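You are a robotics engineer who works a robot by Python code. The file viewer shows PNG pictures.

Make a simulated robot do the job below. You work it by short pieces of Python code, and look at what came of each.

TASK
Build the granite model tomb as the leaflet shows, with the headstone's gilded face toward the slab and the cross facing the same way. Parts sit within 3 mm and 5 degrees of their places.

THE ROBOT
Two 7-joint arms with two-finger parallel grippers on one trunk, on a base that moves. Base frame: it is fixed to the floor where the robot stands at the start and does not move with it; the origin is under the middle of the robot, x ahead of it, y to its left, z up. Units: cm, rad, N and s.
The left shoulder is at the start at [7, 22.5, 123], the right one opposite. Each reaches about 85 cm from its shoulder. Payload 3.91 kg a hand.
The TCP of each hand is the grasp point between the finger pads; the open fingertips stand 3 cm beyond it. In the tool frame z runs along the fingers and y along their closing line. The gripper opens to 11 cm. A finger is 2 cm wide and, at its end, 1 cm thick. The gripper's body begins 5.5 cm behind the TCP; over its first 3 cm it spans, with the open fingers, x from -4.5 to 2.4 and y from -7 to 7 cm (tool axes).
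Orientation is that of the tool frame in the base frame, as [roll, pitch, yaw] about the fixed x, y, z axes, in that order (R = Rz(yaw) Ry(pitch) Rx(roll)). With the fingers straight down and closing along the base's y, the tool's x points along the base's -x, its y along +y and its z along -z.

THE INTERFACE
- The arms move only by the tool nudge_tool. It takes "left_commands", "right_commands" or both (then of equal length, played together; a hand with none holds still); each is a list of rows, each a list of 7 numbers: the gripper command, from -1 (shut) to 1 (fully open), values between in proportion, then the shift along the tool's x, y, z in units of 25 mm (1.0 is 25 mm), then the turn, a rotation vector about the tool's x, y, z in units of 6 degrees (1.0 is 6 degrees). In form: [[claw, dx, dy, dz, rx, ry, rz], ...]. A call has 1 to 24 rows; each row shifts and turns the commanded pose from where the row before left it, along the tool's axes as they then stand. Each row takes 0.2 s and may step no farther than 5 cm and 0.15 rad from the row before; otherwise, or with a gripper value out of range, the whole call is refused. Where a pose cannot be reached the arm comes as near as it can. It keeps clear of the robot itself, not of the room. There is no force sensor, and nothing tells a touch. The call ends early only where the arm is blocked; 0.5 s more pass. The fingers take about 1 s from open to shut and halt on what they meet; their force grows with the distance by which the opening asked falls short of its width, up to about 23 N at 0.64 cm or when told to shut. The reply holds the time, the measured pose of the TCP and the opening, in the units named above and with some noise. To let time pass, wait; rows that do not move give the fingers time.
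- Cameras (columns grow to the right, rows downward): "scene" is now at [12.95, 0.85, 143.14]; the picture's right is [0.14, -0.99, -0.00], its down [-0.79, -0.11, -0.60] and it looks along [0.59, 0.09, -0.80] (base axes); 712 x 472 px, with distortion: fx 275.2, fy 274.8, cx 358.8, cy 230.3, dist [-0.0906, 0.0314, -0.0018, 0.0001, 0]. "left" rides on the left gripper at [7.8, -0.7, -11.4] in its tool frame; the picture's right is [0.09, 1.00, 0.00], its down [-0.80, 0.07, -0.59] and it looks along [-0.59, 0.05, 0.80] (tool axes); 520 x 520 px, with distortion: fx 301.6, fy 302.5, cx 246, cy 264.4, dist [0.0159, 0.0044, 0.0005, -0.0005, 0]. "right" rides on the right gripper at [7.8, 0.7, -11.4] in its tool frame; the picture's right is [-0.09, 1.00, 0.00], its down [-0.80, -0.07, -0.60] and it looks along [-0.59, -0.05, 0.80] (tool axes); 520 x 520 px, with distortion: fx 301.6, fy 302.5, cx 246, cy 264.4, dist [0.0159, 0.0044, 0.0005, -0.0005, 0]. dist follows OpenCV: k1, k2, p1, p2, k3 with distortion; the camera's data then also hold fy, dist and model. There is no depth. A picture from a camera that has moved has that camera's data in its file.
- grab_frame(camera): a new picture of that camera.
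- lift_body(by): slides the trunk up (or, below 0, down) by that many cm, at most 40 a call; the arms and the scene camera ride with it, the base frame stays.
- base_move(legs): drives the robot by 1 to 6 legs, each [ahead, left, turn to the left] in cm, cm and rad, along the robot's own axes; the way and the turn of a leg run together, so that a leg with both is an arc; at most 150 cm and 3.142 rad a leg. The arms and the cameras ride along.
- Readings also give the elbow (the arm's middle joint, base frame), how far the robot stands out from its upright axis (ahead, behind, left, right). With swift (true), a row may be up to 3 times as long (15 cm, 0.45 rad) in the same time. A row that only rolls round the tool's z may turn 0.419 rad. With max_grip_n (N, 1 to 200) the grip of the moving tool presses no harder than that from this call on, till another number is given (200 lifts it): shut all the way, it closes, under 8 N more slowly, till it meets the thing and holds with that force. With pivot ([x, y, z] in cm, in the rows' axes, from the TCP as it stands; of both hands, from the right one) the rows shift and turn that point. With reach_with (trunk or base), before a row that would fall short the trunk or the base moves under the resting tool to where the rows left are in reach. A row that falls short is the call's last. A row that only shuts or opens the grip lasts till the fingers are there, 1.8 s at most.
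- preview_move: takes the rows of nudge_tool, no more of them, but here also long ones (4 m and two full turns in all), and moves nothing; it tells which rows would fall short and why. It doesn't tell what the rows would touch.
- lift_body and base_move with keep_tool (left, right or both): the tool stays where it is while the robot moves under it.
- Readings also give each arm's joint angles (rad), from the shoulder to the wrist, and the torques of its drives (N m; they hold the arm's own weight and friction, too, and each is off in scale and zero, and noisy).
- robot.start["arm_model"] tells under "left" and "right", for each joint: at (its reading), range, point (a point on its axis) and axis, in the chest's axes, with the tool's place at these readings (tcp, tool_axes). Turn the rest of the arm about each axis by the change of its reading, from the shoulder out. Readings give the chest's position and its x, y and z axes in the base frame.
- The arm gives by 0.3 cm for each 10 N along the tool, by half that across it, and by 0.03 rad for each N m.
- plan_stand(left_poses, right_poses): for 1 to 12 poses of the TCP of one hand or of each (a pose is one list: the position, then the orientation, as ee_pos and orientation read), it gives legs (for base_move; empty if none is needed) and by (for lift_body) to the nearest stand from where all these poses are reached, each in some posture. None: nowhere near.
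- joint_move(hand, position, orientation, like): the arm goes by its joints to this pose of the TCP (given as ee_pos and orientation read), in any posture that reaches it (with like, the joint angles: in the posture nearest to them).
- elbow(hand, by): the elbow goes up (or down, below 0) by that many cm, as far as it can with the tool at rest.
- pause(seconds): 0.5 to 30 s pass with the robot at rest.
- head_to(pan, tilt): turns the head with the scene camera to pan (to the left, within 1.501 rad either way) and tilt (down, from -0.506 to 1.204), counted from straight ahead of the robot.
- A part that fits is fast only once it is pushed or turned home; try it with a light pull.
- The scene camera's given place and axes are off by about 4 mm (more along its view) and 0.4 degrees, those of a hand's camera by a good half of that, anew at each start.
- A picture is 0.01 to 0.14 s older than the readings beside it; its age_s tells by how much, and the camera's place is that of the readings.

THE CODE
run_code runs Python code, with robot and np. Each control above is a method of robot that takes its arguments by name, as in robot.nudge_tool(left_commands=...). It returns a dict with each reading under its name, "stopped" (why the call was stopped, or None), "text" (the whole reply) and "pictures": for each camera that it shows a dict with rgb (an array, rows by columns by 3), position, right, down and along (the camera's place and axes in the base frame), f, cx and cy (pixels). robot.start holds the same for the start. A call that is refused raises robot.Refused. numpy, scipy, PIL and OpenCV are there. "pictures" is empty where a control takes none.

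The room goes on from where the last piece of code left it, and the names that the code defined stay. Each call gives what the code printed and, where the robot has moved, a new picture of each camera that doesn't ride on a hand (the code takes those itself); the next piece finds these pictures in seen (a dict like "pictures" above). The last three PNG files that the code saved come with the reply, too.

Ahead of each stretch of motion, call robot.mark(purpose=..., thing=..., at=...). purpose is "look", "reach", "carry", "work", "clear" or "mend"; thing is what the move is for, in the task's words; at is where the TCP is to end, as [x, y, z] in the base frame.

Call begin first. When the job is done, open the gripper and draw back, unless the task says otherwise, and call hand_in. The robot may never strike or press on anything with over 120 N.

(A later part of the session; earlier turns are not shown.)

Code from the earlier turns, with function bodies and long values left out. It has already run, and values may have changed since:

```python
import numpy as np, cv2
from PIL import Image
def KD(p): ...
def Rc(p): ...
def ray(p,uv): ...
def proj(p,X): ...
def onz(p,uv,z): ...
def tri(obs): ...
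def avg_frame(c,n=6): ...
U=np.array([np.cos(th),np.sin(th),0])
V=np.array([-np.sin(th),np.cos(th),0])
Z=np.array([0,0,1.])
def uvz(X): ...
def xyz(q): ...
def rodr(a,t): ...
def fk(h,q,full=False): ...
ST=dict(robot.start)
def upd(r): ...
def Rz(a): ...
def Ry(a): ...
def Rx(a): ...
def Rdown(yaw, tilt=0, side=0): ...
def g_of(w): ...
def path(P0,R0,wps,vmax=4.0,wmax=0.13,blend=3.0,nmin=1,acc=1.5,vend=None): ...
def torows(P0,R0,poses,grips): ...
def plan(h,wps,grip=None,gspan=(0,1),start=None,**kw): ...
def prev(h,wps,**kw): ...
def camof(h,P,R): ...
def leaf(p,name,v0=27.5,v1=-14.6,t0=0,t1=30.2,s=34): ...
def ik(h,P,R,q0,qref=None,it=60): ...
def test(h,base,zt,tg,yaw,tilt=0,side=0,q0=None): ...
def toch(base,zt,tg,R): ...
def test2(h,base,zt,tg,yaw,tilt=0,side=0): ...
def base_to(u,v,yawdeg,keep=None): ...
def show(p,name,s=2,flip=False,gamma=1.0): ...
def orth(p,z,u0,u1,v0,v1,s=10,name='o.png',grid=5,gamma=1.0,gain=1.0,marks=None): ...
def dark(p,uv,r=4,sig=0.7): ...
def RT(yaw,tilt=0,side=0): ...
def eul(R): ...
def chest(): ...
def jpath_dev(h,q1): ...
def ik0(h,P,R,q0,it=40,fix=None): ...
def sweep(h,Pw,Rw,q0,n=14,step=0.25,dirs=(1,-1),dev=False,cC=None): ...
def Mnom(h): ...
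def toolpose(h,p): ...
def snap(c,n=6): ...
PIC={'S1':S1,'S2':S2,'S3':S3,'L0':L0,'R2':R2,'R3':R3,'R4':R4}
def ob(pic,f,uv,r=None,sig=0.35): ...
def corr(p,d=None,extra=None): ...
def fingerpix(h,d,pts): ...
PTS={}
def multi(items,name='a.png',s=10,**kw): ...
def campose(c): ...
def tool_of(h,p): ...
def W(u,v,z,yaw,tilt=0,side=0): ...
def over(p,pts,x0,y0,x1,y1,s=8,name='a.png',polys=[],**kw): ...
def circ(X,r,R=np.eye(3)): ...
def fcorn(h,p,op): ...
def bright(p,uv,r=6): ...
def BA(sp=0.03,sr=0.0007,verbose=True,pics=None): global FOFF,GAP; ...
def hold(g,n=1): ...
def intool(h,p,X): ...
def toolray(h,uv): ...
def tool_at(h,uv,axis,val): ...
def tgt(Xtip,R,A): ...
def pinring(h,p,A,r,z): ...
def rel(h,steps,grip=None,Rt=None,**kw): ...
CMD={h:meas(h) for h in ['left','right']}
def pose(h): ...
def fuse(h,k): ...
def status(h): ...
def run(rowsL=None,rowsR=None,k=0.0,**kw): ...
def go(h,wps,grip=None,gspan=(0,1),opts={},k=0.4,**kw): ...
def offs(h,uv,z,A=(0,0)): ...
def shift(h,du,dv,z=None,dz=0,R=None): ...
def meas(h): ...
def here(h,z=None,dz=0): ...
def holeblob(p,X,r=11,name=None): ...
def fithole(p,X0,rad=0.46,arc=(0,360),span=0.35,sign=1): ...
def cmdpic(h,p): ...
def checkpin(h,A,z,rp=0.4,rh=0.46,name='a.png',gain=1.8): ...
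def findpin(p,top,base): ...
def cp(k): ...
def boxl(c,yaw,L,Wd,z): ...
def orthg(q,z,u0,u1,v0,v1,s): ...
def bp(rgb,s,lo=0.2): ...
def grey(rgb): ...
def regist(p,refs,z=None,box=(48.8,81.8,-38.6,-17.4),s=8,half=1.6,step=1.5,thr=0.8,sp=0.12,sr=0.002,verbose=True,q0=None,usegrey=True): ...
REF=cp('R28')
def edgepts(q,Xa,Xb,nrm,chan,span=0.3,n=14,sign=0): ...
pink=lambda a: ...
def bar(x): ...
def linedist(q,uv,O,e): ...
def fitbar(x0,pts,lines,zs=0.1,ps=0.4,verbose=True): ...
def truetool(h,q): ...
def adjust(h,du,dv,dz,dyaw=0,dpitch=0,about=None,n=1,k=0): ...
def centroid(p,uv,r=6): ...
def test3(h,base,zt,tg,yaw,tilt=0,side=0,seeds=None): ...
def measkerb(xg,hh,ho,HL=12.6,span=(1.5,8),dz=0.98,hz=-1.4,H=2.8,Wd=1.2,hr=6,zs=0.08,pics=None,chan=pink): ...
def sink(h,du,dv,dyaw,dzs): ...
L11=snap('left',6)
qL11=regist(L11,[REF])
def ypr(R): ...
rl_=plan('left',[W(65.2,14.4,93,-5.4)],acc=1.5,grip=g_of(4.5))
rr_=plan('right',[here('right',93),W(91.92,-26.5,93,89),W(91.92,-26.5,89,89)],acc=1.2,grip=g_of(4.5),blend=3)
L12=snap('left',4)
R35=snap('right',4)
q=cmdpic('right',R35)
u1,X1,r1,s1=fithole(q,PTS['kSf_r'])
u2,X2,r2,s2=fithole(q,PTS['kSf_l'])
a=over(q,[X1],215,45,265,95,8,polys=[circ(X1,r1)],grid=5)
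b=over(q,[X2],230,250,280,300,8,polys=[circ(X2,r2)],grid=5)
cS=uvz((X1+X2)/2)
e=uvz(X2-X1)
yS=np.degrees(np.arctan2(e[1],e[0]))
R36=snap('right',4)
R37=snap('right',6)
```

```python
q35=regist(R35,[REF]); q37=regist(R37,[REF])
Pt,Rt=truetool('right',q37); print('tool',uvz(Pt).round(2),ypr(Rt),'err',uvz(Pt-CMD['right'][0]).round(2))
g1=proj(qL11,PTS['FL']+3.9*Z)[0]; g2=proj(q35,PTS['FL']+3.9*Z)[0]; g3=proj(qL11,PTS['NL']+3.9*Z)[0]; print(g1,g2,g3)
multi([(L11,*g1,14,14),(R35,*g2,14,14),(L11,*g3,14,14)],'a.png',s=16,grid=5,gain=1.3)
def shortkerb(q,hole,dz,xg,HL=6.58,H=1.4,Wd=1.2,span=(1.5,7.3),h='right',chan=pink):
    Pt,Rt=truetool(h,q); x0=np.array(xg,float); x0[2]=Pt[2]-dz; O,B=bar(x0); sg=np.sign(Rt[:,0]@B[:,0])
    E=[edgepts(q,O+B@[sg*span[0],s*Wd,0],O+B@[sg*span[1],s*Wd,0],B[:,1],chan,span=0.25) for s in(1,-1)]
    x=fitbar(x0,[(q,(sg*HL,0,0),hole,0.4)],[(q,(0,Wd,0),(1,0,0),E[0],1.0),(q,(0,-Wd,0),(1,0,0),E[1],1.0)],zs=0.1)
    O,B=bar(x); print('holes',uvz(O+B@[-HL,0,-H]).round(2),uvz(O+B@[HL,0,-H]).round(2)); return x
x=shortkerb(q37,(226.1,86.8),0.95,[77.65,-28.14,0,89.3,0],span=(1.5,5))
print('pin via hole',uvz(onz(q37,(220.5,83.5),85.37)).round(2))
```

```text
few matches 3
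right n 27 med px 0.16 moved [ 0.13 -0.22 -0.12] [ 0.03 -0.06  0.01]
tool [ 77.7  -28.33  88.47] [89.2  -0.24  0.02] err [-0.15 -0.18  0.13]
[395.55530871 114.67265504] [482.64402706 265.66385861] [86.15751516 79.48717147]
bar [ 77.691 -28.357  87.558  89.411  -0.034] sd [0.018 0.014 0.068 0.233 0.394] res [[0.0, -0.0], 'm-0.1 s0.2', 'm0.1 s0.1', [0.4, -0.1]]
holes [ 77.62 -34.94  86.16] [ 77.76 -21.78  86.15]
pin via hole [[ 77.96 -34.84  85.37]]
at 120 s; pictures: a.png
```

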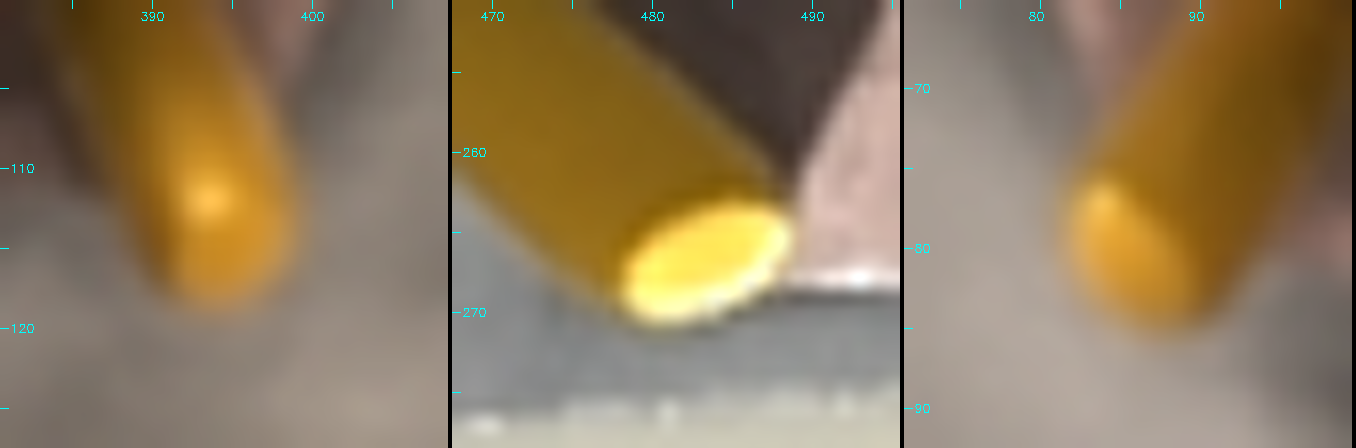

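```python
r=adjust('right',0.27,0.14,-0.5,0.2,n=2)
R38=snap('right',6); q38=regist(R38,[REF]); Pt,Rt=truetool('right',q38); print('tool',uvz(Pt).round(2),ypr(Rt),'err',uvz(Pt-CMD['right'][0]).round(2))
x=shortkerb(q38,(226.1,86.8),0.95,[77.95,-28.2,0,89.5,0],span=(1.5,5))
multi([(R37,228,85,22,22),(R38,228,85,22,22)],'a.png',s=14,grid=5,gain=1.4)
```

```text
right cmd [ 78.12 -28.02  87.85] [89.56 -0.06  0.02] meas-cmd [-0.07 -0.14  0.17] [-0.27 -0.12 -0.02] open 2.38 q [1.39, 0.98, -1.85, 1.5, -1.13, -0.07, 1.09] tq [16.5, 1.0, 7.8, 1.3, 0.0, 0.0, 0.0] t 120.4
right n 25 med px 0.17 moved [ 0.02 -0.14 -0.01] [ 0.02 -0.03  0.02]
tool [ 78.06 -28.25  88.03] [89.25 -0.2  -0.08] err [-0.07 -0.24  0.18]
bar [ 78.042 -28.277  87.123  89.509  -0.033] sd [0.019 0.014 0.068 0.241 0.394] res [[-0.0, 0.0], 'm-0.1 s0.2', 'm0.1 s0.2', [0.4, -0.1]]
holes [ 77.99 -34.86  85.73] [ 78.1  -21.7   85.72]
at 120 s; pictures: scene, a.png
```

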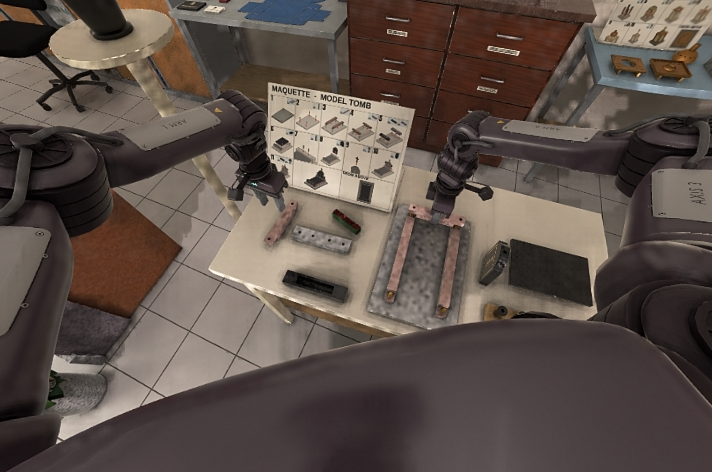

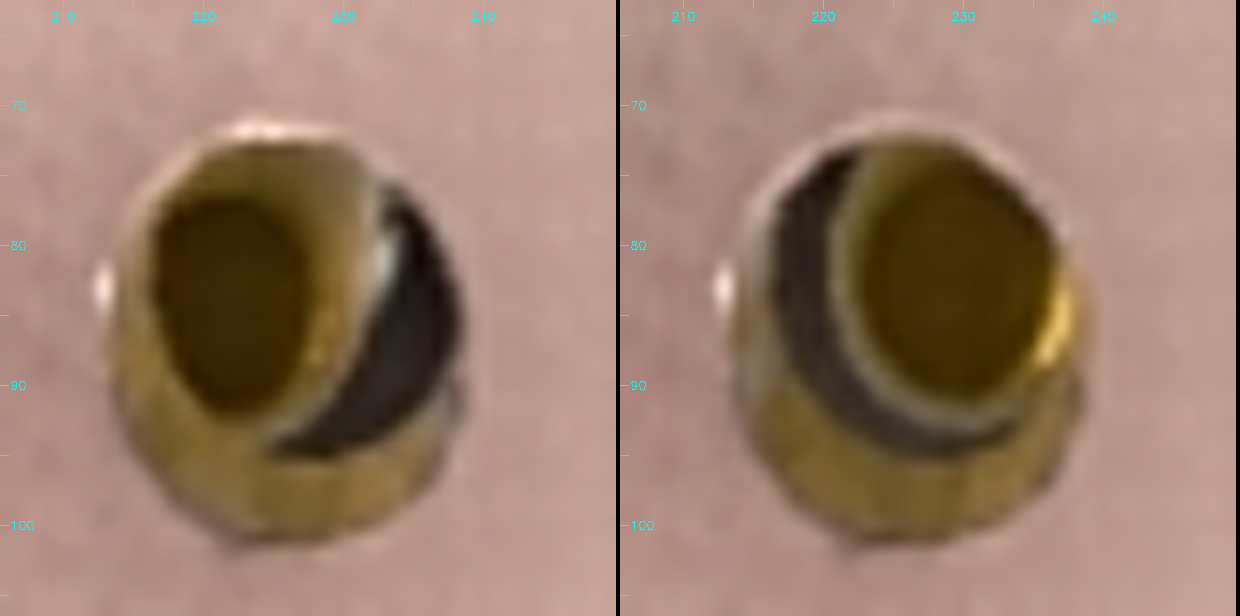

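```python
print('pin via hole',uvz(onz(q38,(229.5,82.7),85.37)).round(2))
r=sink('right',-0.08,0.09,0.1,(0.05,0.2,0.4,0.65,0.9))
R39=snap('right',6); q39=regist(R39,[REF]); Pt,Rt=truetool('right',q39); print('tool',uvz(Pt).round(2),ypr(Rt),'err',uvz(Pt-CMD['right'][0]).round(2))
multi([(R38,228,85,22,22),(R39,228,85,22,22)],'a.png',s=12,grid=5,gain=1.4)
```

```text
pin via hole [[ 77.93 -34.8   85.37]]
right cmd [ 78.04 -27.93  86.95] [89.66 -0.06  0.02] meas-cmd [-0.15 -0.1   0.02] [ 0.13 -0.23  0.06] open 2.38 q [1.37, 0.96, -1.86, 1.48, -1.11, -0.07, 1.08] tq [16.8, 1.4, 7.7, 1.6, -0.1, 0.0, 0.1] t 121.6
right n 24 med px 0.21 moved [ 0.03 -0.11  0.12] [0.   0.   0.02]
tool [ 77.91 -28.09  87.03] [89.74 -0.26  0.05] err [-0.13 -0.17  0.08]
at 122 s; pictures: scene, a.png
```

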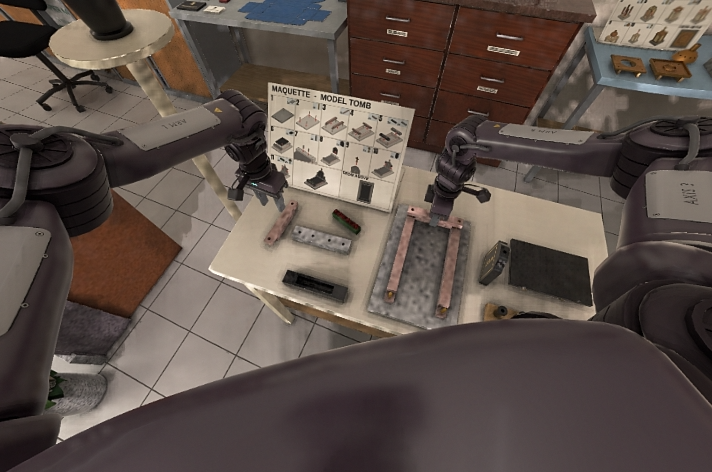

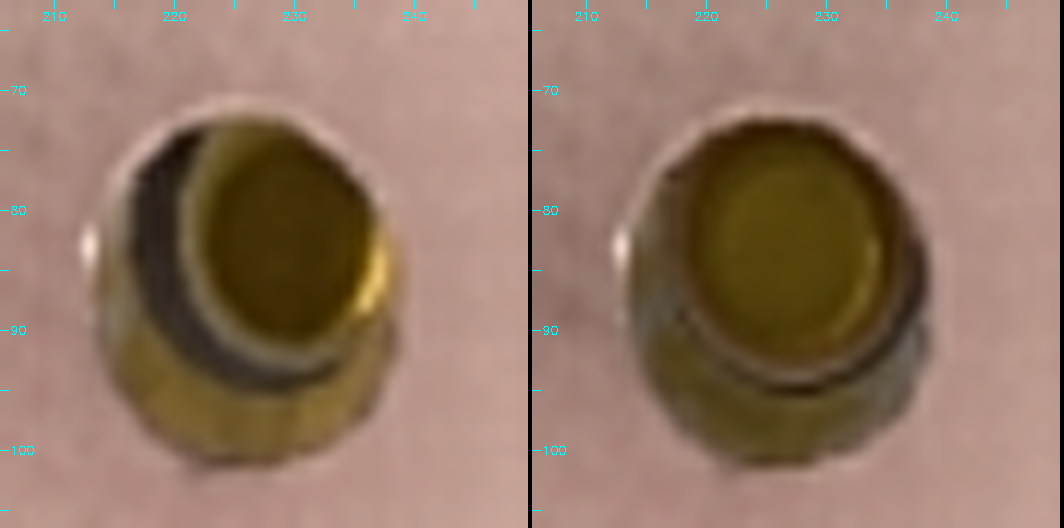

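```python
P,R=CMD['right']; Q=Rz(np.radians(-0.25))@R
r=go('right',[(P+xyz([0.08,-0.02,-0.3]),Q),(P+xyz([0.08,-0.02,-2.05]),Q)],vmax=0.5,acc=0.25,k=0,blend=0.1)
R40=snap('right',6); q40=regist(R40,[REF]); Pt,Rt=truetool('right',q40); print('tool',uvz(Pt).round(2),ypr(Rt),'err',uvz(Pt-CMD['right'][0]).round(2))
show(R40,'b.png')
```

```text
right cmd [ 78.12 -27.95  84.9 ] [89.41 -0.06  0.02] meas-cmd [-0.17  0.01  0.13] [0.03 0.09 0.14] open 2.38 q [1.33, 0.94, -1.86, 1.44, -1.07, -0.08, 1.07] tq [15.0, 1.6, 6.5, 0.7, 0.1, -0.2, 0.1] t 123.1
right n 20 med px 0.28 moved [ 0.14 -0.13  0.19] [-0.01 -0.01  0.01]
tool [ 77.99 -28.09  85.17] [89.45  0.1   0.1 ] err [-0.14 -0.14  0.27]
at 123 s; pictures: scene, b.png
```

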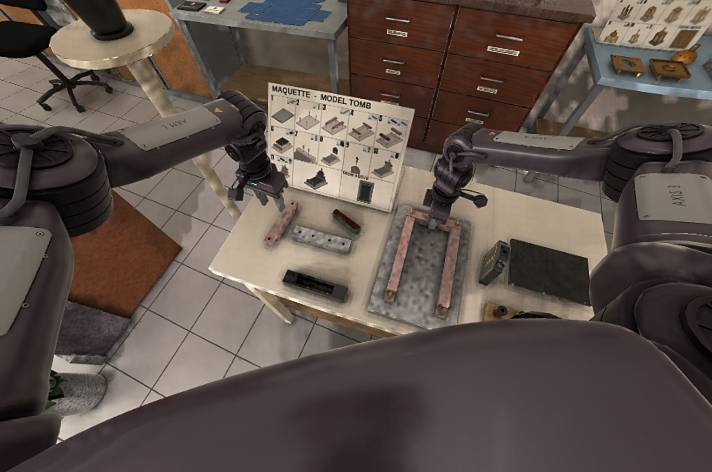

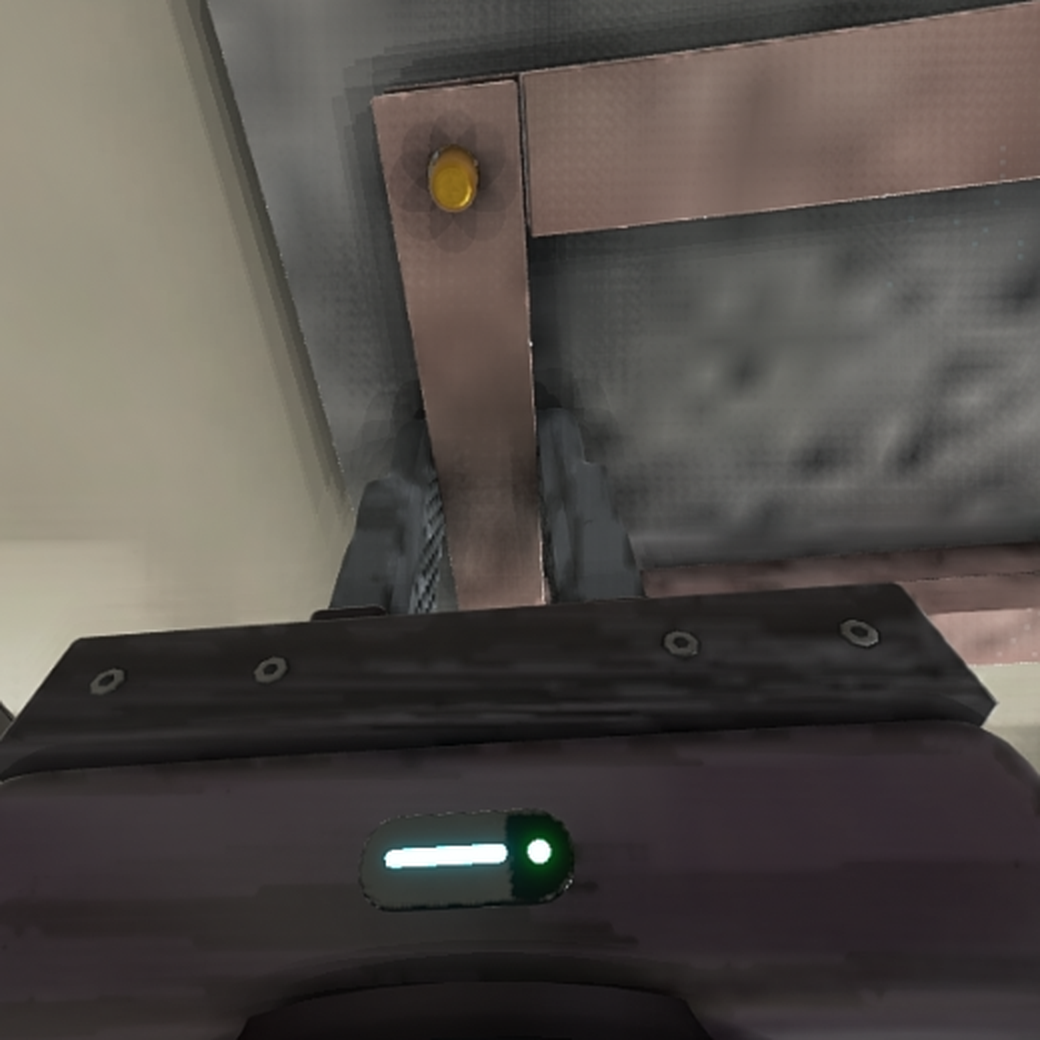

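```python
for base,zt in [((19.3,-30,0),130),((19.3,-30,0),135),((19.3,-25,-8),130)]:
    print(base,zt)
    for h,n,tg,yaw,t in [('left','kS',(65.2,14.4,83.5),-5,0),('left','putS',(52.7,-28,91),-90,0),('left','planter',(49.7,-1.5,83.5),-90,0),('left','putP',(52.7,-28,92),-90,0),('left','plinth',(63.6,1.2,83.5),-90,0),('left','putPl',(78,-28,88),-90,0)]:
        print(' ',h,n,test3(h,base,zt,tg,yaw,t))
for base,zt in [((19.3,-53,0),128),((19.3,-56,5),130),((19.3,-50,-4),126),((19.3,-60,10),132)]:
    print(base,zt)
    for h,n,tg,yaw,t in [('left','slab',(63.7,-61,85.4),0,0),('right','slab',(79.5,-61,85.4),180,0)]:
        print(' ',h,n,test3(h,base,zt,tg,yaw,t))
```

```text
(19.3, -30, 0) 130
  left kS q [ 1.16  1.09 -1.67  1.29 -1.08 -0.05  1.68] err 0.0 margin 0.39 elbow [ 40.  18. 124.] d 52.4
  left putS q [ 1.62  0.21 -2.06  1.93 -1.1  -0.12  1.68] err 0.0 margin 0.37 elbow [ 56.  -3. 131.] d 39.1
  left planter q [ 1.    1.23 -1.7   2.04 -1.03 -0.46  0.7 ] err 0.0 margin 0.44 elbow [ 36.  20. 123.] d 36.6
  left putP q [ 1.65  0.21 -2.07  1.95 -1.1  -0.09  1.7 ] err 0.0 margin 0.37 elbow [ 56.  -3. 132.] d 38.6
  left plinth q [ 1.24  0.97 -1.8   1.57 -1.07 -0.18  0.57] err 0.0 margin 0.39 elbow [ 44.  16. 124.] d 47.2
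  left putPl q [ 1.39 -0.14 -2.02  0.58 -1.19  0.25  0.8 ] err 0.0 margin 0.26 elbow [ 55. -13. 124.] d 60.3
(19.3, -30, 0) 135
  left kS q [ 1.02  1.   -1.61  1.14 -0.99 -0.06  1.61] err 0.0 margin 0.47 elbow [ 41.  17. 126.] d 55.2
  left putS q [ 1.43  0.22 -2.04  1.81 -1.11 -0.25  1.56] err 0.0 margin 0.35 elbow [ 55.  -2. 130.] d 41.9
  left planter q [ 0.85  1.15 -1.67  1.9  -0.9  -0.49  0.59] err 0.0 margin 0.56 elbow [ 37.  19. 126.] d 40.5
  left putP q [ 1.47  0.22 -2.05  1.84 -1.11 -0.22  1.59] err 0.0 margin 0.35 elbow [ 56.  -2. 131.] d 41.3
  left plinth q [ 1.09  0.9  -1.74  1.43 -0.99 -0.21  0.49] err 0.0 margin 0.48 elbow [ 44.  15. 126.] d 50.3
  left putPl q [ 0.86 -0.14 -0.46  0.52 -0.9  -1.24 -0.3 ] err 0.0 margin 0.27 elbow [ 50. -12. 117.] d 62.4
(19.3, -25, -8) 130
  left kS q [ 1.03  1.28 -1.58  1.51 -1.04 -0.12  1.82] err 0.0 margin 0.43 elbow [ 42.  23. 125.] d 48.6
  left putS q [ 1.61  0.2  -2.06  1.92 -1.1  -0.12  1.82] err 0.0 margin 0.36 elbow [ 59.  -3. 130.] d 39.4
  left planter q [ 0.73  1.27 -1.48  2.13 -1.04 -0.56  0.83] err 0.0 margin 0.38 elbow [ 40.  23. 122.] d 34.3
  left putP q [ 1.65  0.2  -2.06  1.94 -1.1  -0.09  1.84] err 0.0 margin 0.36 elbow [ 59.  -3. 131.] d 38.9
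  left plinth q [ 1.17  1.09 -1.76  1.72 -1.06 -0.25  0.71] err 0.0 margin 0.40 elbow [ 47.  20. 124.] d 44.2
  left putPl q [ 1.42 -0.01 -2.    0.74 -1.17  0.21  0.96] err 0.0 margin 0.30 elbow [ 58. -10. 125.] d 59.2
(19.3, -53, 0) 128
  left slab q [ 1.3  -0.09 -1.78  1.12 -1.29 -0.16  2.79] err 0.0 margin 0.17 elbow [ 55. -35. 120.] d 53.9
  right slab q [ 1.4  -0.   -2.02  0.64 -1.16  0.25 -0.84] err 0.0 margin 0.31 elbow [ 56. -73. 122.] d 60.0
(19.3, -56, 5) 130
  left slab q [ 1.23 -0.12 -1.74  1.05 -1.29 -0.23  2.66] err 0.0 margin 0.18 elbow [ 52. -36. 120.] d 54.8
  right slab q [ 1.38  0.07 -2.03  0.7  -1.11  0.22 -0.75] err 0.0 margin 0.36 elbow [ 57. -75. 124.] d 59.8
(19.3, -50, -4) 126
  left slab q [ 1.36 -0.09 -1.79  1.15 -1.31 -0.11  2.89] err 0.0 margin 0.12 elbow [ 56. -34. 119.] d 53.4
  right slab q [ 1.45 -0.05 -2.08  0.63 -1.16  0.33 -0.87] err 0.0 margin 0.31 elbow [ 54. -72. 122.] d 60.1
(19.3, -60, 10) 132
  left slab q [ 1.16 -0.12 -1.71  1.01 -1.28 -0.3   2.51] err 0.0 margin 0.19 elbow [ 50. -37. 120.] d 55.5
  right slab q [ 1.33  0.09 -2.01  0.68 -1.09  0.19 -0.7 ] err 0.0 margin 0.37 elbow [ 59. -77. 124.] d 60.1
at 123 s; pictures: none, as the robot has not moved
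```

```python
robot.mark(purpose='clear',thing='the far short kerb',at=xyz([78.1,-28,98]).tolist())
r=run(rowsR=hold(g_of(4.4)))
r=go('right',[here('right',98)],acc=1.2)
R41=snap('right',6); PIC['R41']=R41
robot.mark(purpose='reach',thing='the near short kerb',at=xyz([65.2,14.4,83.5]).tolist())
r=base_to(19.0,-29,0,keep='left')
CMD['right']=meas('right'); status('left'); fuse('left',1.0); status('right')
L13=snap('left',4); R42=snap('right',6); S7=snap('scene',6); PIC.update(L13=L13,R42=R42,S7=S7)
show(R41,'a.png'); show(R42,'b.png')
```

```text
right cmd [ 78.12 -27.95  84.9 ] [89.41 -0.06  0.02] meas-cmd [-0.09 -0.08 -0.04] [-0.05 -0.01  0.16] open 4.39 q [1.33, 0.94, -1.86, 1.43, -1.06, -0.08, 1.07] tq [16.0, 1.6, 7.0, 1.2, -0.0, 0.1, -0.0] t 124.2
right cmd [ 78.12 -27.95  98.  ] [89.41 -0.06  0.02] meas-cmd [-0.14  0.02  0.18] [-0.05 -0.01  0.14] open 4.39 q [1.56, 1.06, -1.77, 1.64, -1.35, -0.02, 1.15] tq [12.5, -0.0, 6.4, 1.2, -0.2, 0.1, -0.0] t 128.0
base [ 18.7 -29.4   0. ] 1.5 None t 132.7
left cmd [65.16 14.48 93.01] [-5.43 -0.02 -0.07] meas-cmd [-1.31  1.53  0.06] [ 1.4  -0.18  0.06] open 4.4 q [1.57, 1.17, -2.01, 1.48, -1.13, 0.04, 1.79] tq [13.8, 0.4, 7.0, 0.2, -0.2, 0.2, 0.3] t 132.7
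right cmd [ 67.86 -61.58  98.07] [58.8   0.01  0.05] meas-cmd [0. 0. 0.] [0. 0. 0.] open 4.39 q [1.48, 1.05, -1.71, 1.61, -1.35, -0.05, 1.13] tq [15.5, 0.4, 7.7, 1.4, -0.0, 0.0, 0.0] t 132.7
at 133 s; pictures: scene, a.png, b.png
```

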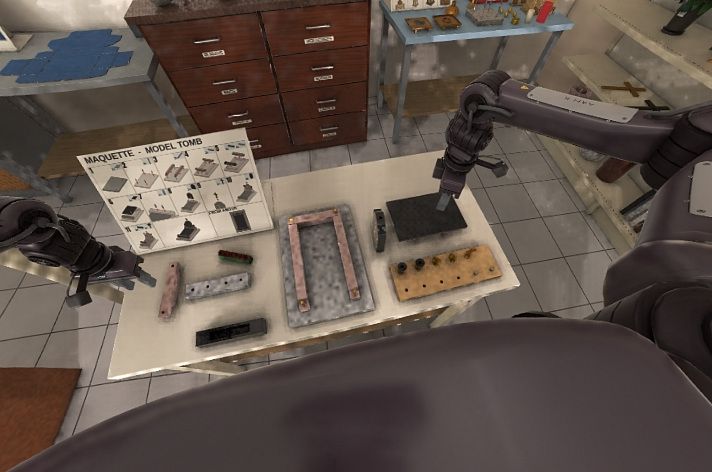

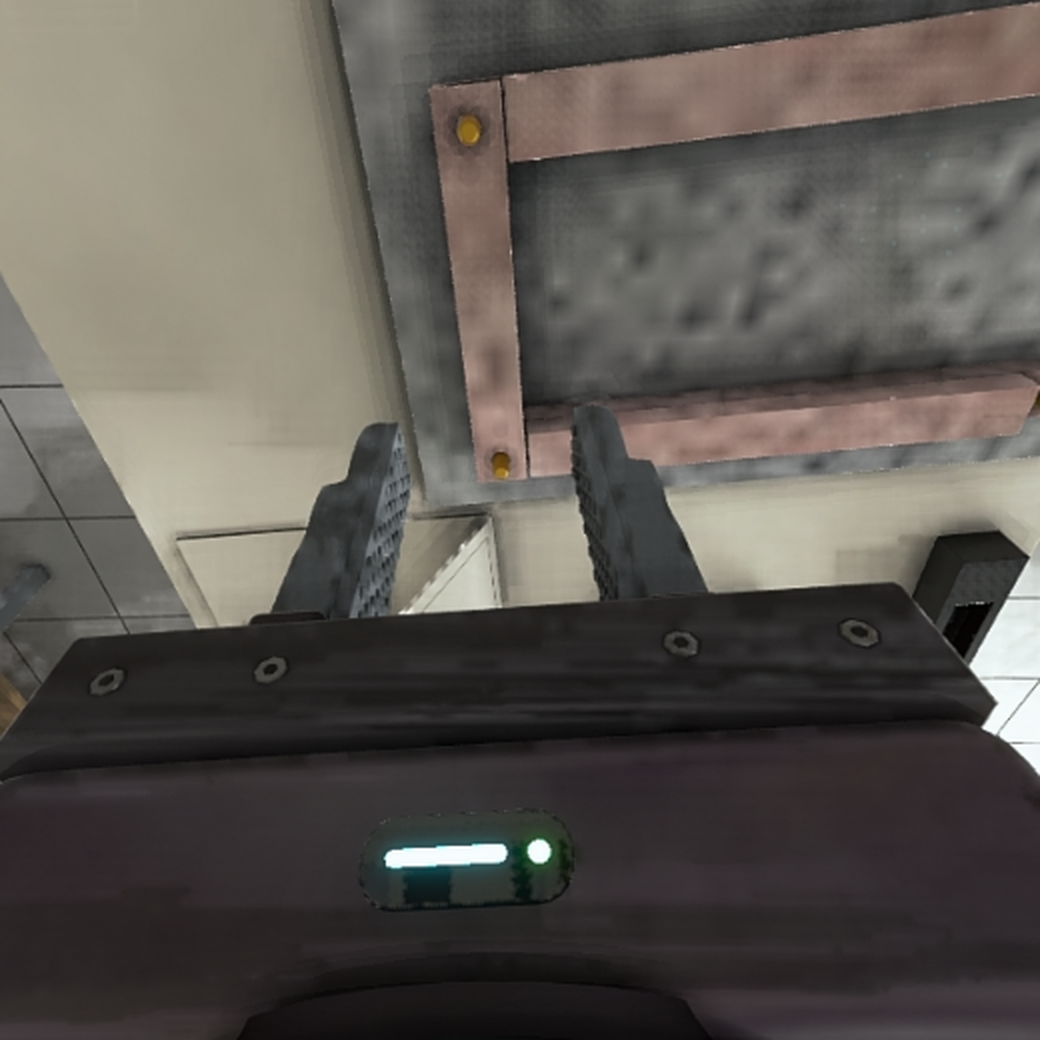

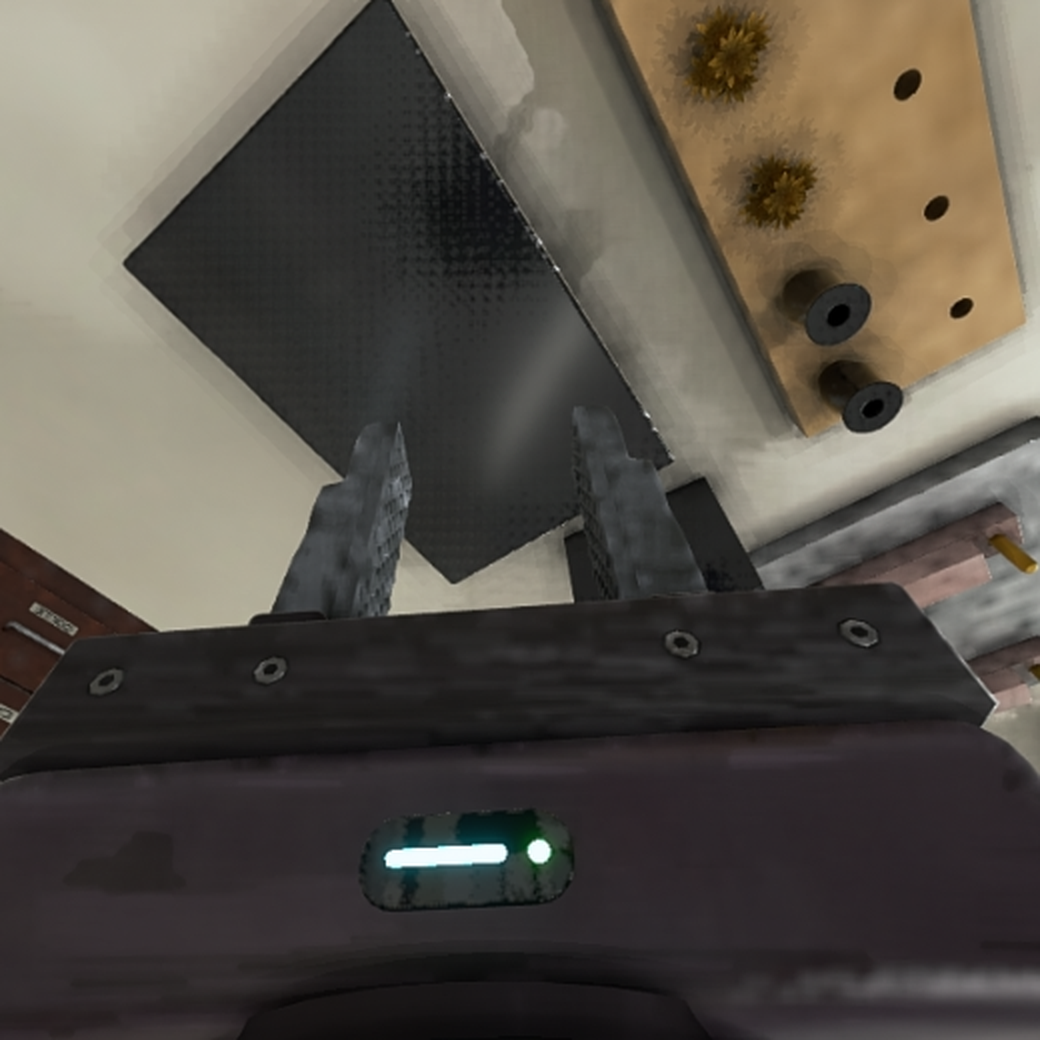

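```python
q=cmdpic('left',L13)
u1,X1,r1,s1=fithole(q,PTS['kS_n']); u2,X2,r2,s2=fithole(q,PTS['kS_f']); print(u1,u2,uvz(X1).round(2),uvz(X2).round(2),r1,r2,np.linalg.norm(X1-X2))
cS=uvz((X1+X2)/2); e=uvz(X2-X1); yS=np.degrees(np.arctan2(e[1],e[0])); print(cS,yS)
assert abs(cS[0]-65.22)<0.3 and abs(cS[1]-14.38)<0.3
r=go('left',[W(cS[0],cS[1],88.5,yS),W(cS[0],cS[1],83.5,yS)],acc=1.2,k=0.3,grip=g_of(4.0),gspan=(0,0.4))
r=run(rowsL=hold(-1))
assert 2.0<ST['left_opening']<2.6
robot.mark(purpose='carry',thing='the near short kerb',at=xyz([52.7,-27.98,85.2]).tolist())
r=go('left',[here('left',91.5),W(52.7,-27.98,91.5,-90.3),W(52.7,-27.98,88.2,-90.3)],acc=1.0,vmax=3.6,blend=3,k=0.3)
L14=snap('left',6); show(L14,'b.png')
multi([(L14,265,85,25,25)],'a.png',s=14,grid=5,gain=1.3)
```

```text
[234.04743711  95.98049188] [220.75948916 262.79390228] [58.7  15.03 82.64] [71.8  13.76 82.64] 0.44 0.42000000000000004 13.162363430419916
[65.25040681 14.39172615 82.64445308] -5.545284345980787
left cmd [65.25 14.39 83.5 ] [-5.55 -0.   -0.  ] meas-cmd [ 0.01 -0.13 -0.13] [ 0.2  -0.12 -0.13] open 3.98 q [1.36, 0.98, -2.04, 1.28, -0.92, 0.07, 1.79] tq [12.6, 2.2, 9.0, -0.9, -0.3, -0.0, 0.1] t 134.9
left cmd [65.25 14.35 83.46] [-5.49 -0.04 -0.04] meas-cmd [ 0.04 -0.15 -0.07] [ 0.2  -0.05  0.43] open 2.39 q [1.38, 0.98, -2.05, 1.28, -0.92, 0.06, 1.8] tq [15.1, 2.5, 6.0, -0.1, -0.1, 0.3, 0.1] t 135.9
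left cmd [ 52.7  -27.98  88.2 ] [-90.3  -0.   -0. ] meas-cmd [-0.03 -0.12 -0.03] [-0.06  0.21  0.06] open 2.39 q [1.45, 0.18, -2.01, 1.81, -1.15, -0.23, 1.57] tq [15.4, -0.3, 7.6, 2.0, -0.2, 0.1, 0.2] t 140.8
at 141 s; pictures: scene, b.png, a.png
```

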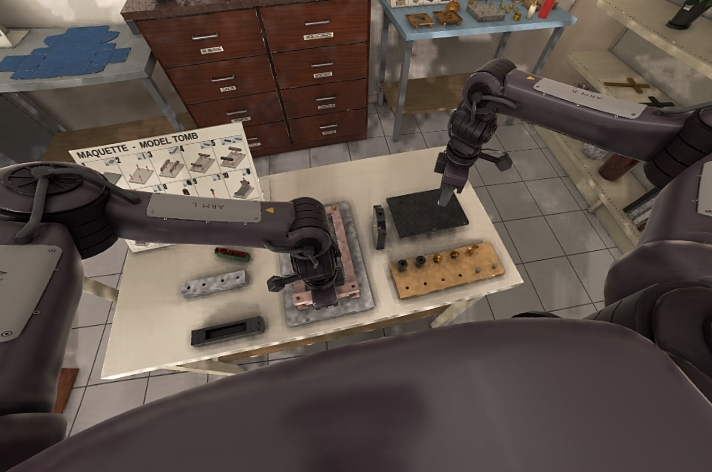

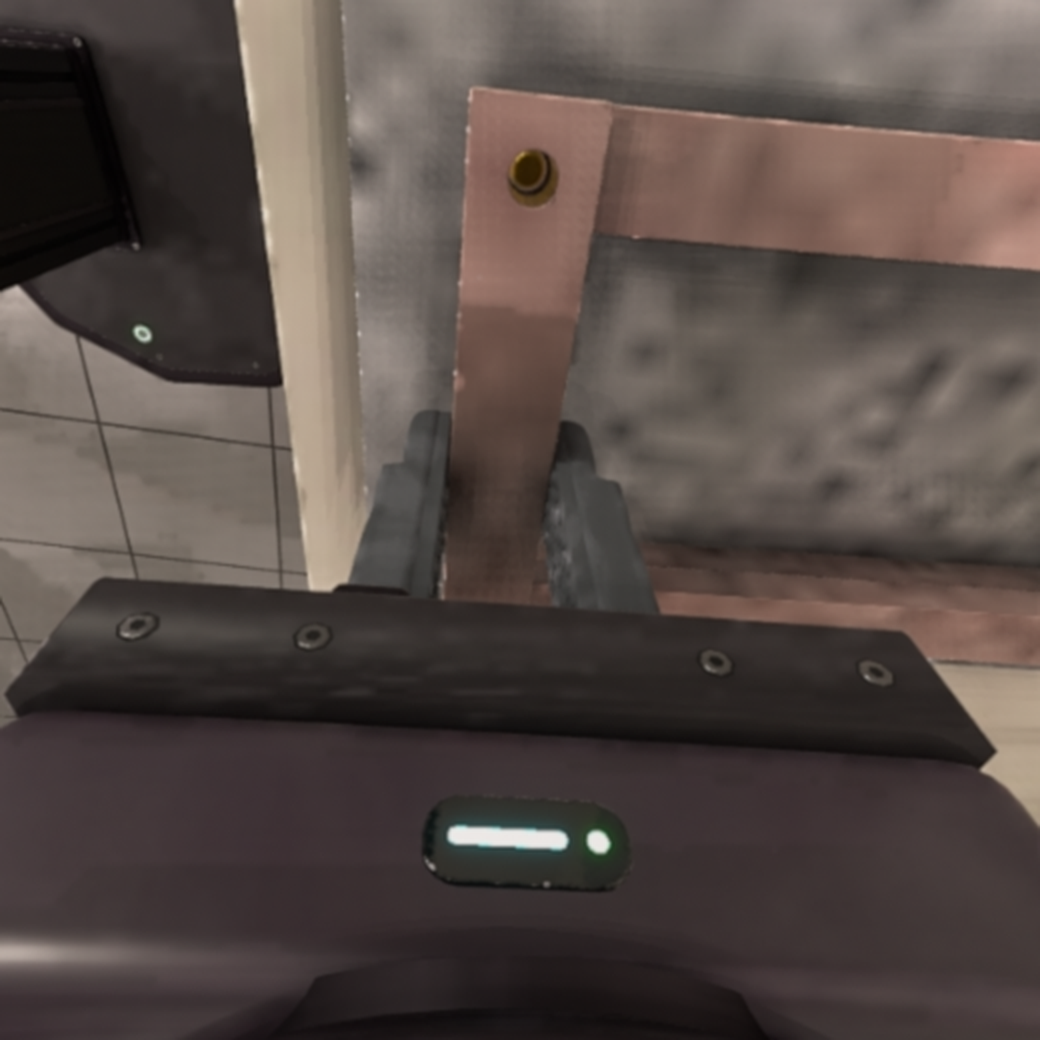

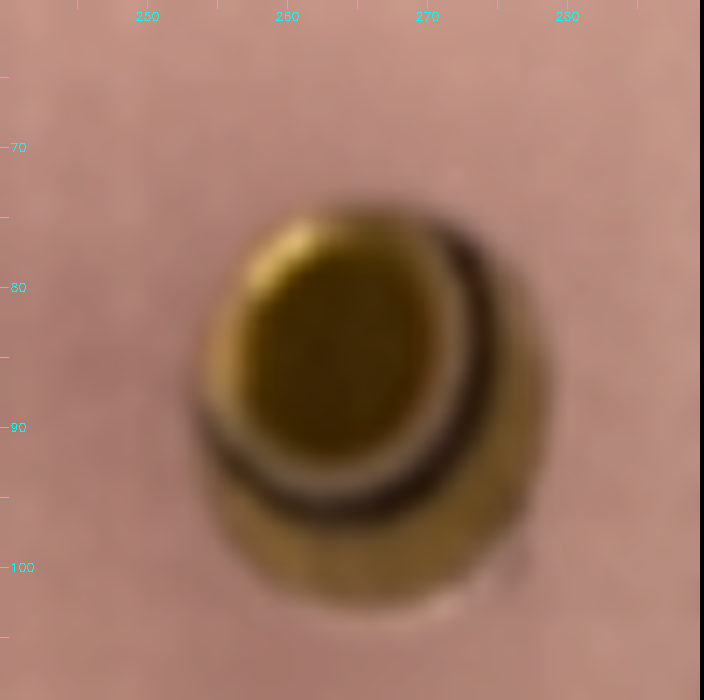

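```python
q14=regist(L14,[REF]); Pt,Rt=truetool('left',q14); print('tool',uvz(Pt).round(2),ypr(Rt),'err',uvz(Pt-CMD['left'][0]).round(2))
x=shortkerb(q14,(266.0,88.5),0.85,[52.7,-28.0,0,89.7,0],span=(1.5,5),h='left')
print('pin via hole',uvz(onz(q14,(263.6,84.6),85.37)).round(2))
print('NR top',uvz(tri([(qL11,(127.7,202.3)),(corr(R42),(515.3,283.3))])[0]).round(2), uvz(onz(qL11,(127.7,202.3),85.37)).round(2))
```

```text
left n 26 med px 0.23 moved [ 0.    0.11 -0.08] [ 0.03 -0.02 -0.02]
tool [ 52.65 -27.98  88.2 ] [-90.34   0.19   0.15] err [-0.04  0.04  0.01]
bar [ 52.658 -27.947  87.383  89.502   0.016] sd [0.019 0.014 0.068 0.244 0.393] res [[0.2, 0.0], 'm-0.0 s0.1', 'm0.1 s0.2', [0.3, 0.0]]
holes [ 52.6  -34.53  85.98] [ 52.71 -21.37  85.99]
pin via hole [[ 52.73 -21.44  85.37]]
NR top [ 52.65 -34.77  85.28] [[ 52.77 -34.64  85.37]]
at 141 s; pictures: none, as the robot has not moved
```

```python
r=sink('left',0.05,-0.06,0.3,(0.15,0.4,0.6,0.8,1.0,1.2))
L15=snap('left',6); q15=regist(L15,[REF]); Pt,Rt=truetool('left',q15); print('tool',uvz(Pt).round(2),ypr(Rt),'err',uvz(Pt-CMD['left'][0]).round(2))
x=shortkerb(q15,(266.0,88.5),0.85,[52.7,-28.0,0,89.7,0],span=(1.5,5),h='left')
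multi([(L14,265,87,22,22),(L15,265,87,22,22)],'a.png',s=12,grid=5,gain=1.3)
```

```text
left cmd [ 52.74 -28.08  86.99] [-90.02   0.06   0.02] meas-cmd [-0.04 -0.17 -0.15] [-0.35  0.11  0.1 ] open 2.39 q [1.43, 0.18, -2.03, 1.78, -1.13, -0.24, 1.55] tq [15.4, -0.5, 7.8, 2.0, -0.2, 0.1, 0.1] t 142.3
left n 24 med px 0.22 moved [0.06 0.15 0.06] [ 0.03  0.   -0.  ]
tool [ 52.72 -28.04  86.93] [-90.36   0.14   0.27] err [-0.02  0.04 -0.06]
bar [ 52.728 -28.005  86.138  89.486   0.035] sd [0.02  0.014 0.07  0.249 0.394] res [[0.2, 0.0], 'm-0.1 s0.2', 'm0.1 s0.2', [0.6, 0.1]]
holes [ 52.67 -34.58  84.73] [ 52.79 -21.42  84.74]
at 142 s; pictures: scene, a.png
```

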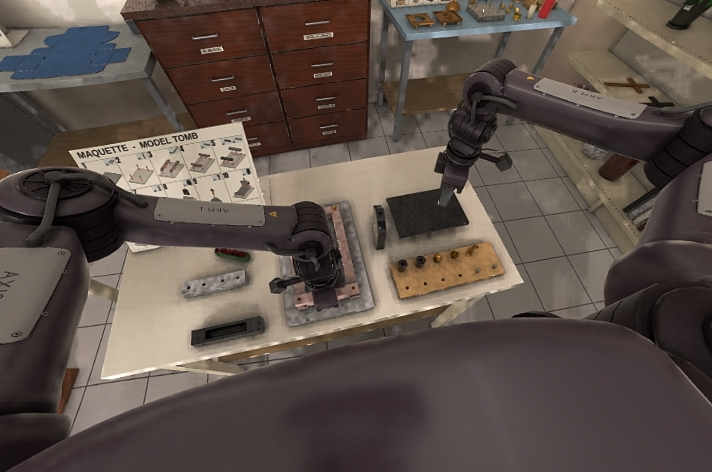

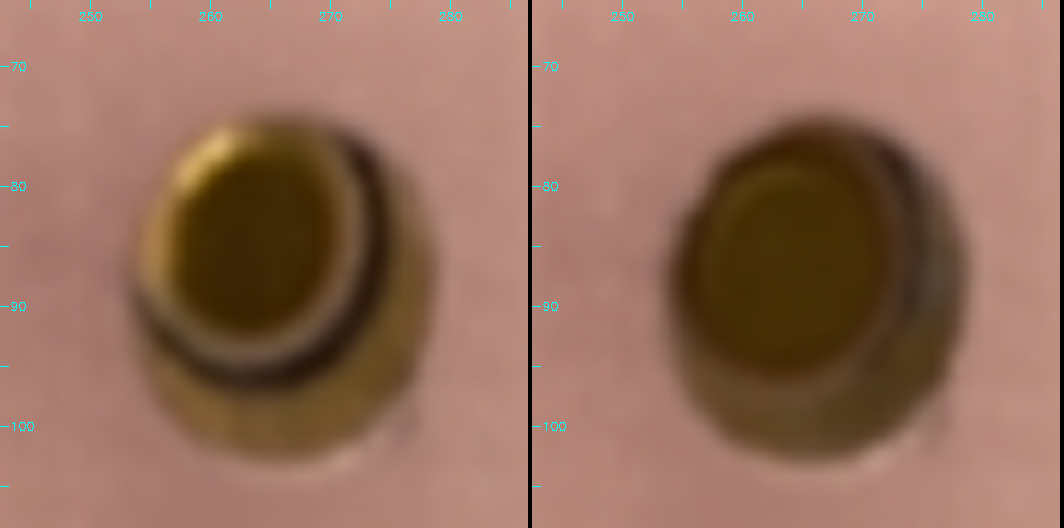

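```python
P,R=CMD['left']
r=go('left',[(P+xyz([-0.08,0,-0.3]),R),(P+xyz([-0.08,0,-2.05]),R)],vmax=0.5,acc=0.25,k=0,blend=0.1)
L16=snap('left',6); q16=regist(L16,[REF]); Pt,Rt=truetool('left',q16); print('tool',uvz(Pt).round(2),ypr(Rt),'err',uvz(Pt-CMD['left'][0]).round(2))
show(L16,'b.png')
orth(corr(S7),82.3,44,76,-14,14,30,'a.png',gamma=0.6);
```

```text
left cmd [ 52.66 -28.08  84.94] [-90.02   0.06   0.02] meas-cmd [0.07 0.   0.14] [-0.28  0.24  0.03] open 2.39 q [1.39, 0.17, -2.05, 1.74, -1.09, -0.26, 1.52] tq [13.4, -1.6, 6.8, 2.6, -0.2, 0.4, 0.2] t 143.8
left n 16 med px 0.34 moved [-0.02  0.06 -0.05] [ 0.03 -0.01 -0.04]
tool [ 52.72 -27.92  85.15] [-90.3    0.19   0.08] err [0.06 0.15 0.21]
at 144 s; pictures: scene, b.png, a.png
```

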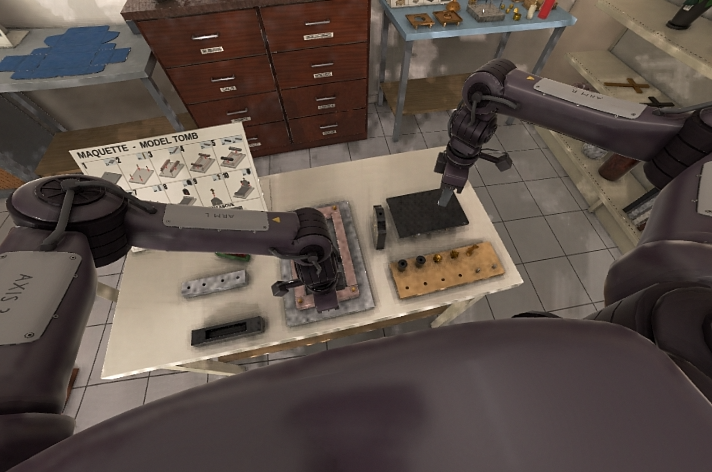

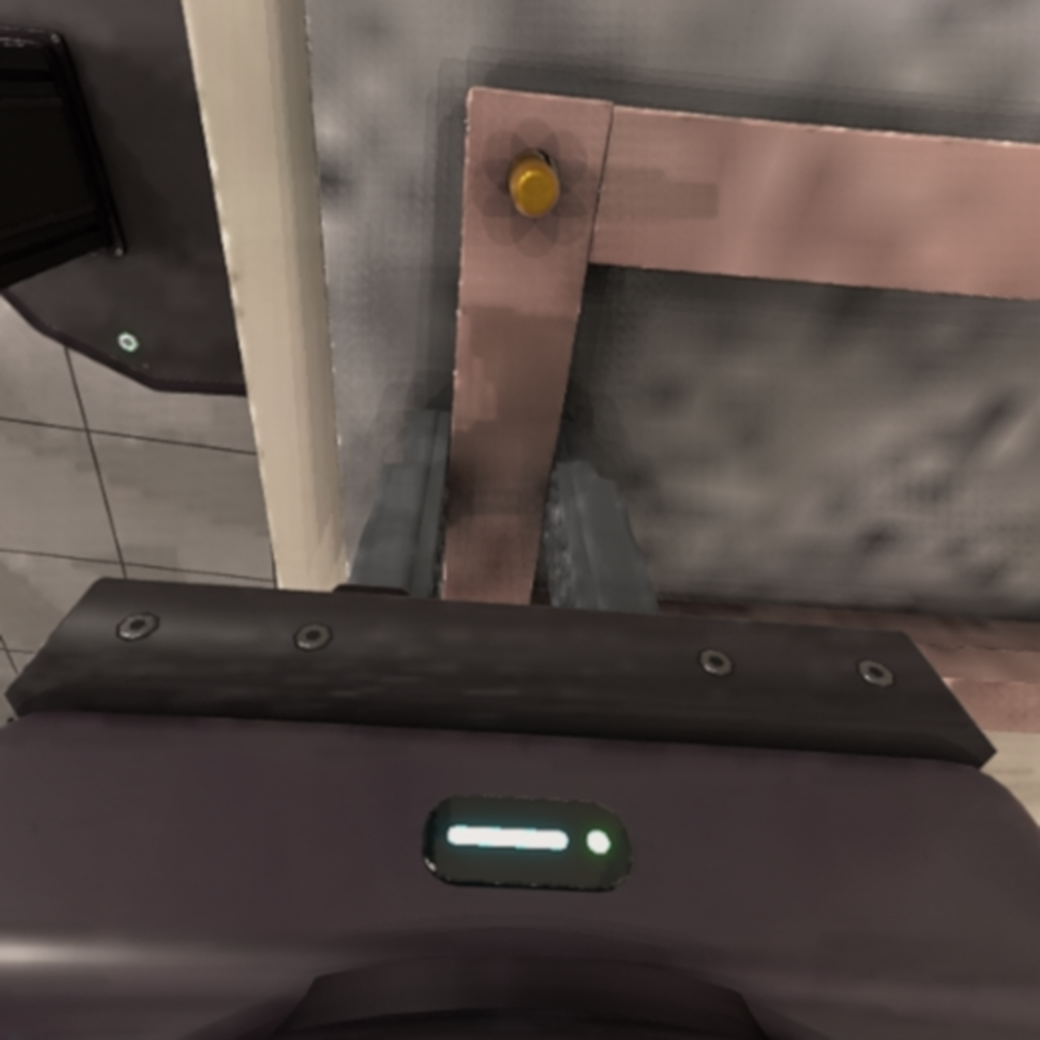

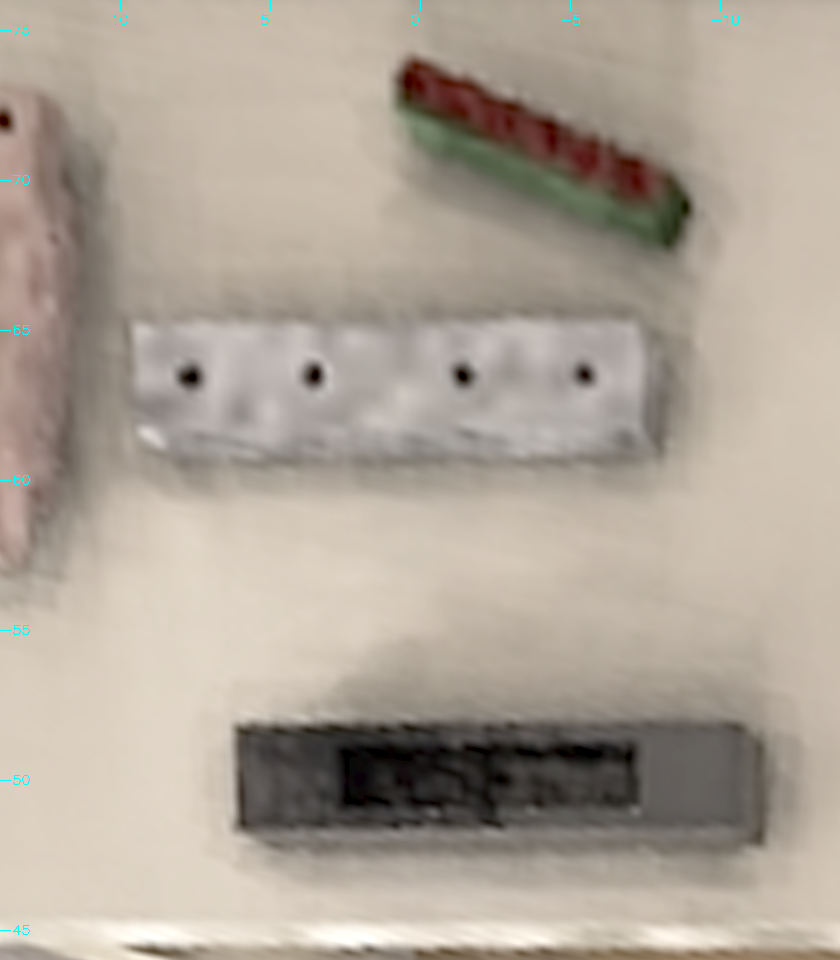

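```python
robot.mark(purpose='clear',thing='the near short kerb',at=xyz([52.7,-28,91]).tolist())
r=run(rowsL=hold(g_of(4.4)))
robot.mark(purpose='reach',thing='the planter',at=xyz([50.1,-2.3,83.4]).tolist())
r=go('left',[here('left',92),W(50.1,-1.0,93.5,-90)],acc=1.2,grip=g_of(5.8),gspan=(0.3,1),blend=3)
L17=snap('left',8); PIC['L17']=L17; show(L17,'b.png',gamma=0.7)
orth(corr(L17),82.05,45,55,-13,8,60,'a.png',gamma=0.5,grid=1);
```

```text
left cmd [ 52.66 -28.08  84.94] [-90.02   0.06   0.02] meas-cmd [-0.04 -0.13 -0.11] [-0.28  0.19  0.15] open 4.37 q [1.39, 0.16, -2.05, 1.73, -1.09, -0.26, 1.52] tq [15.6, -0.4, 7.1, 2.2, -0.2, 0.1, 0.1] t 144.8
left cmd [50.1 -1.  93.5] [-90.  -0.  -0.] meas-cmd [-0.21 -0.04 -0.03] [-0.09  0.14  0.06] open 5.85 q [1.71, 1.25, -2.15, 2.26, -1.19, -0.25, 0.93] tq [8.8, -1.6, 5.6, 1.7, -0.1, 0.2, 0.3] t 148.0
at 148 s; pictures: scene, b.png, a.png
```

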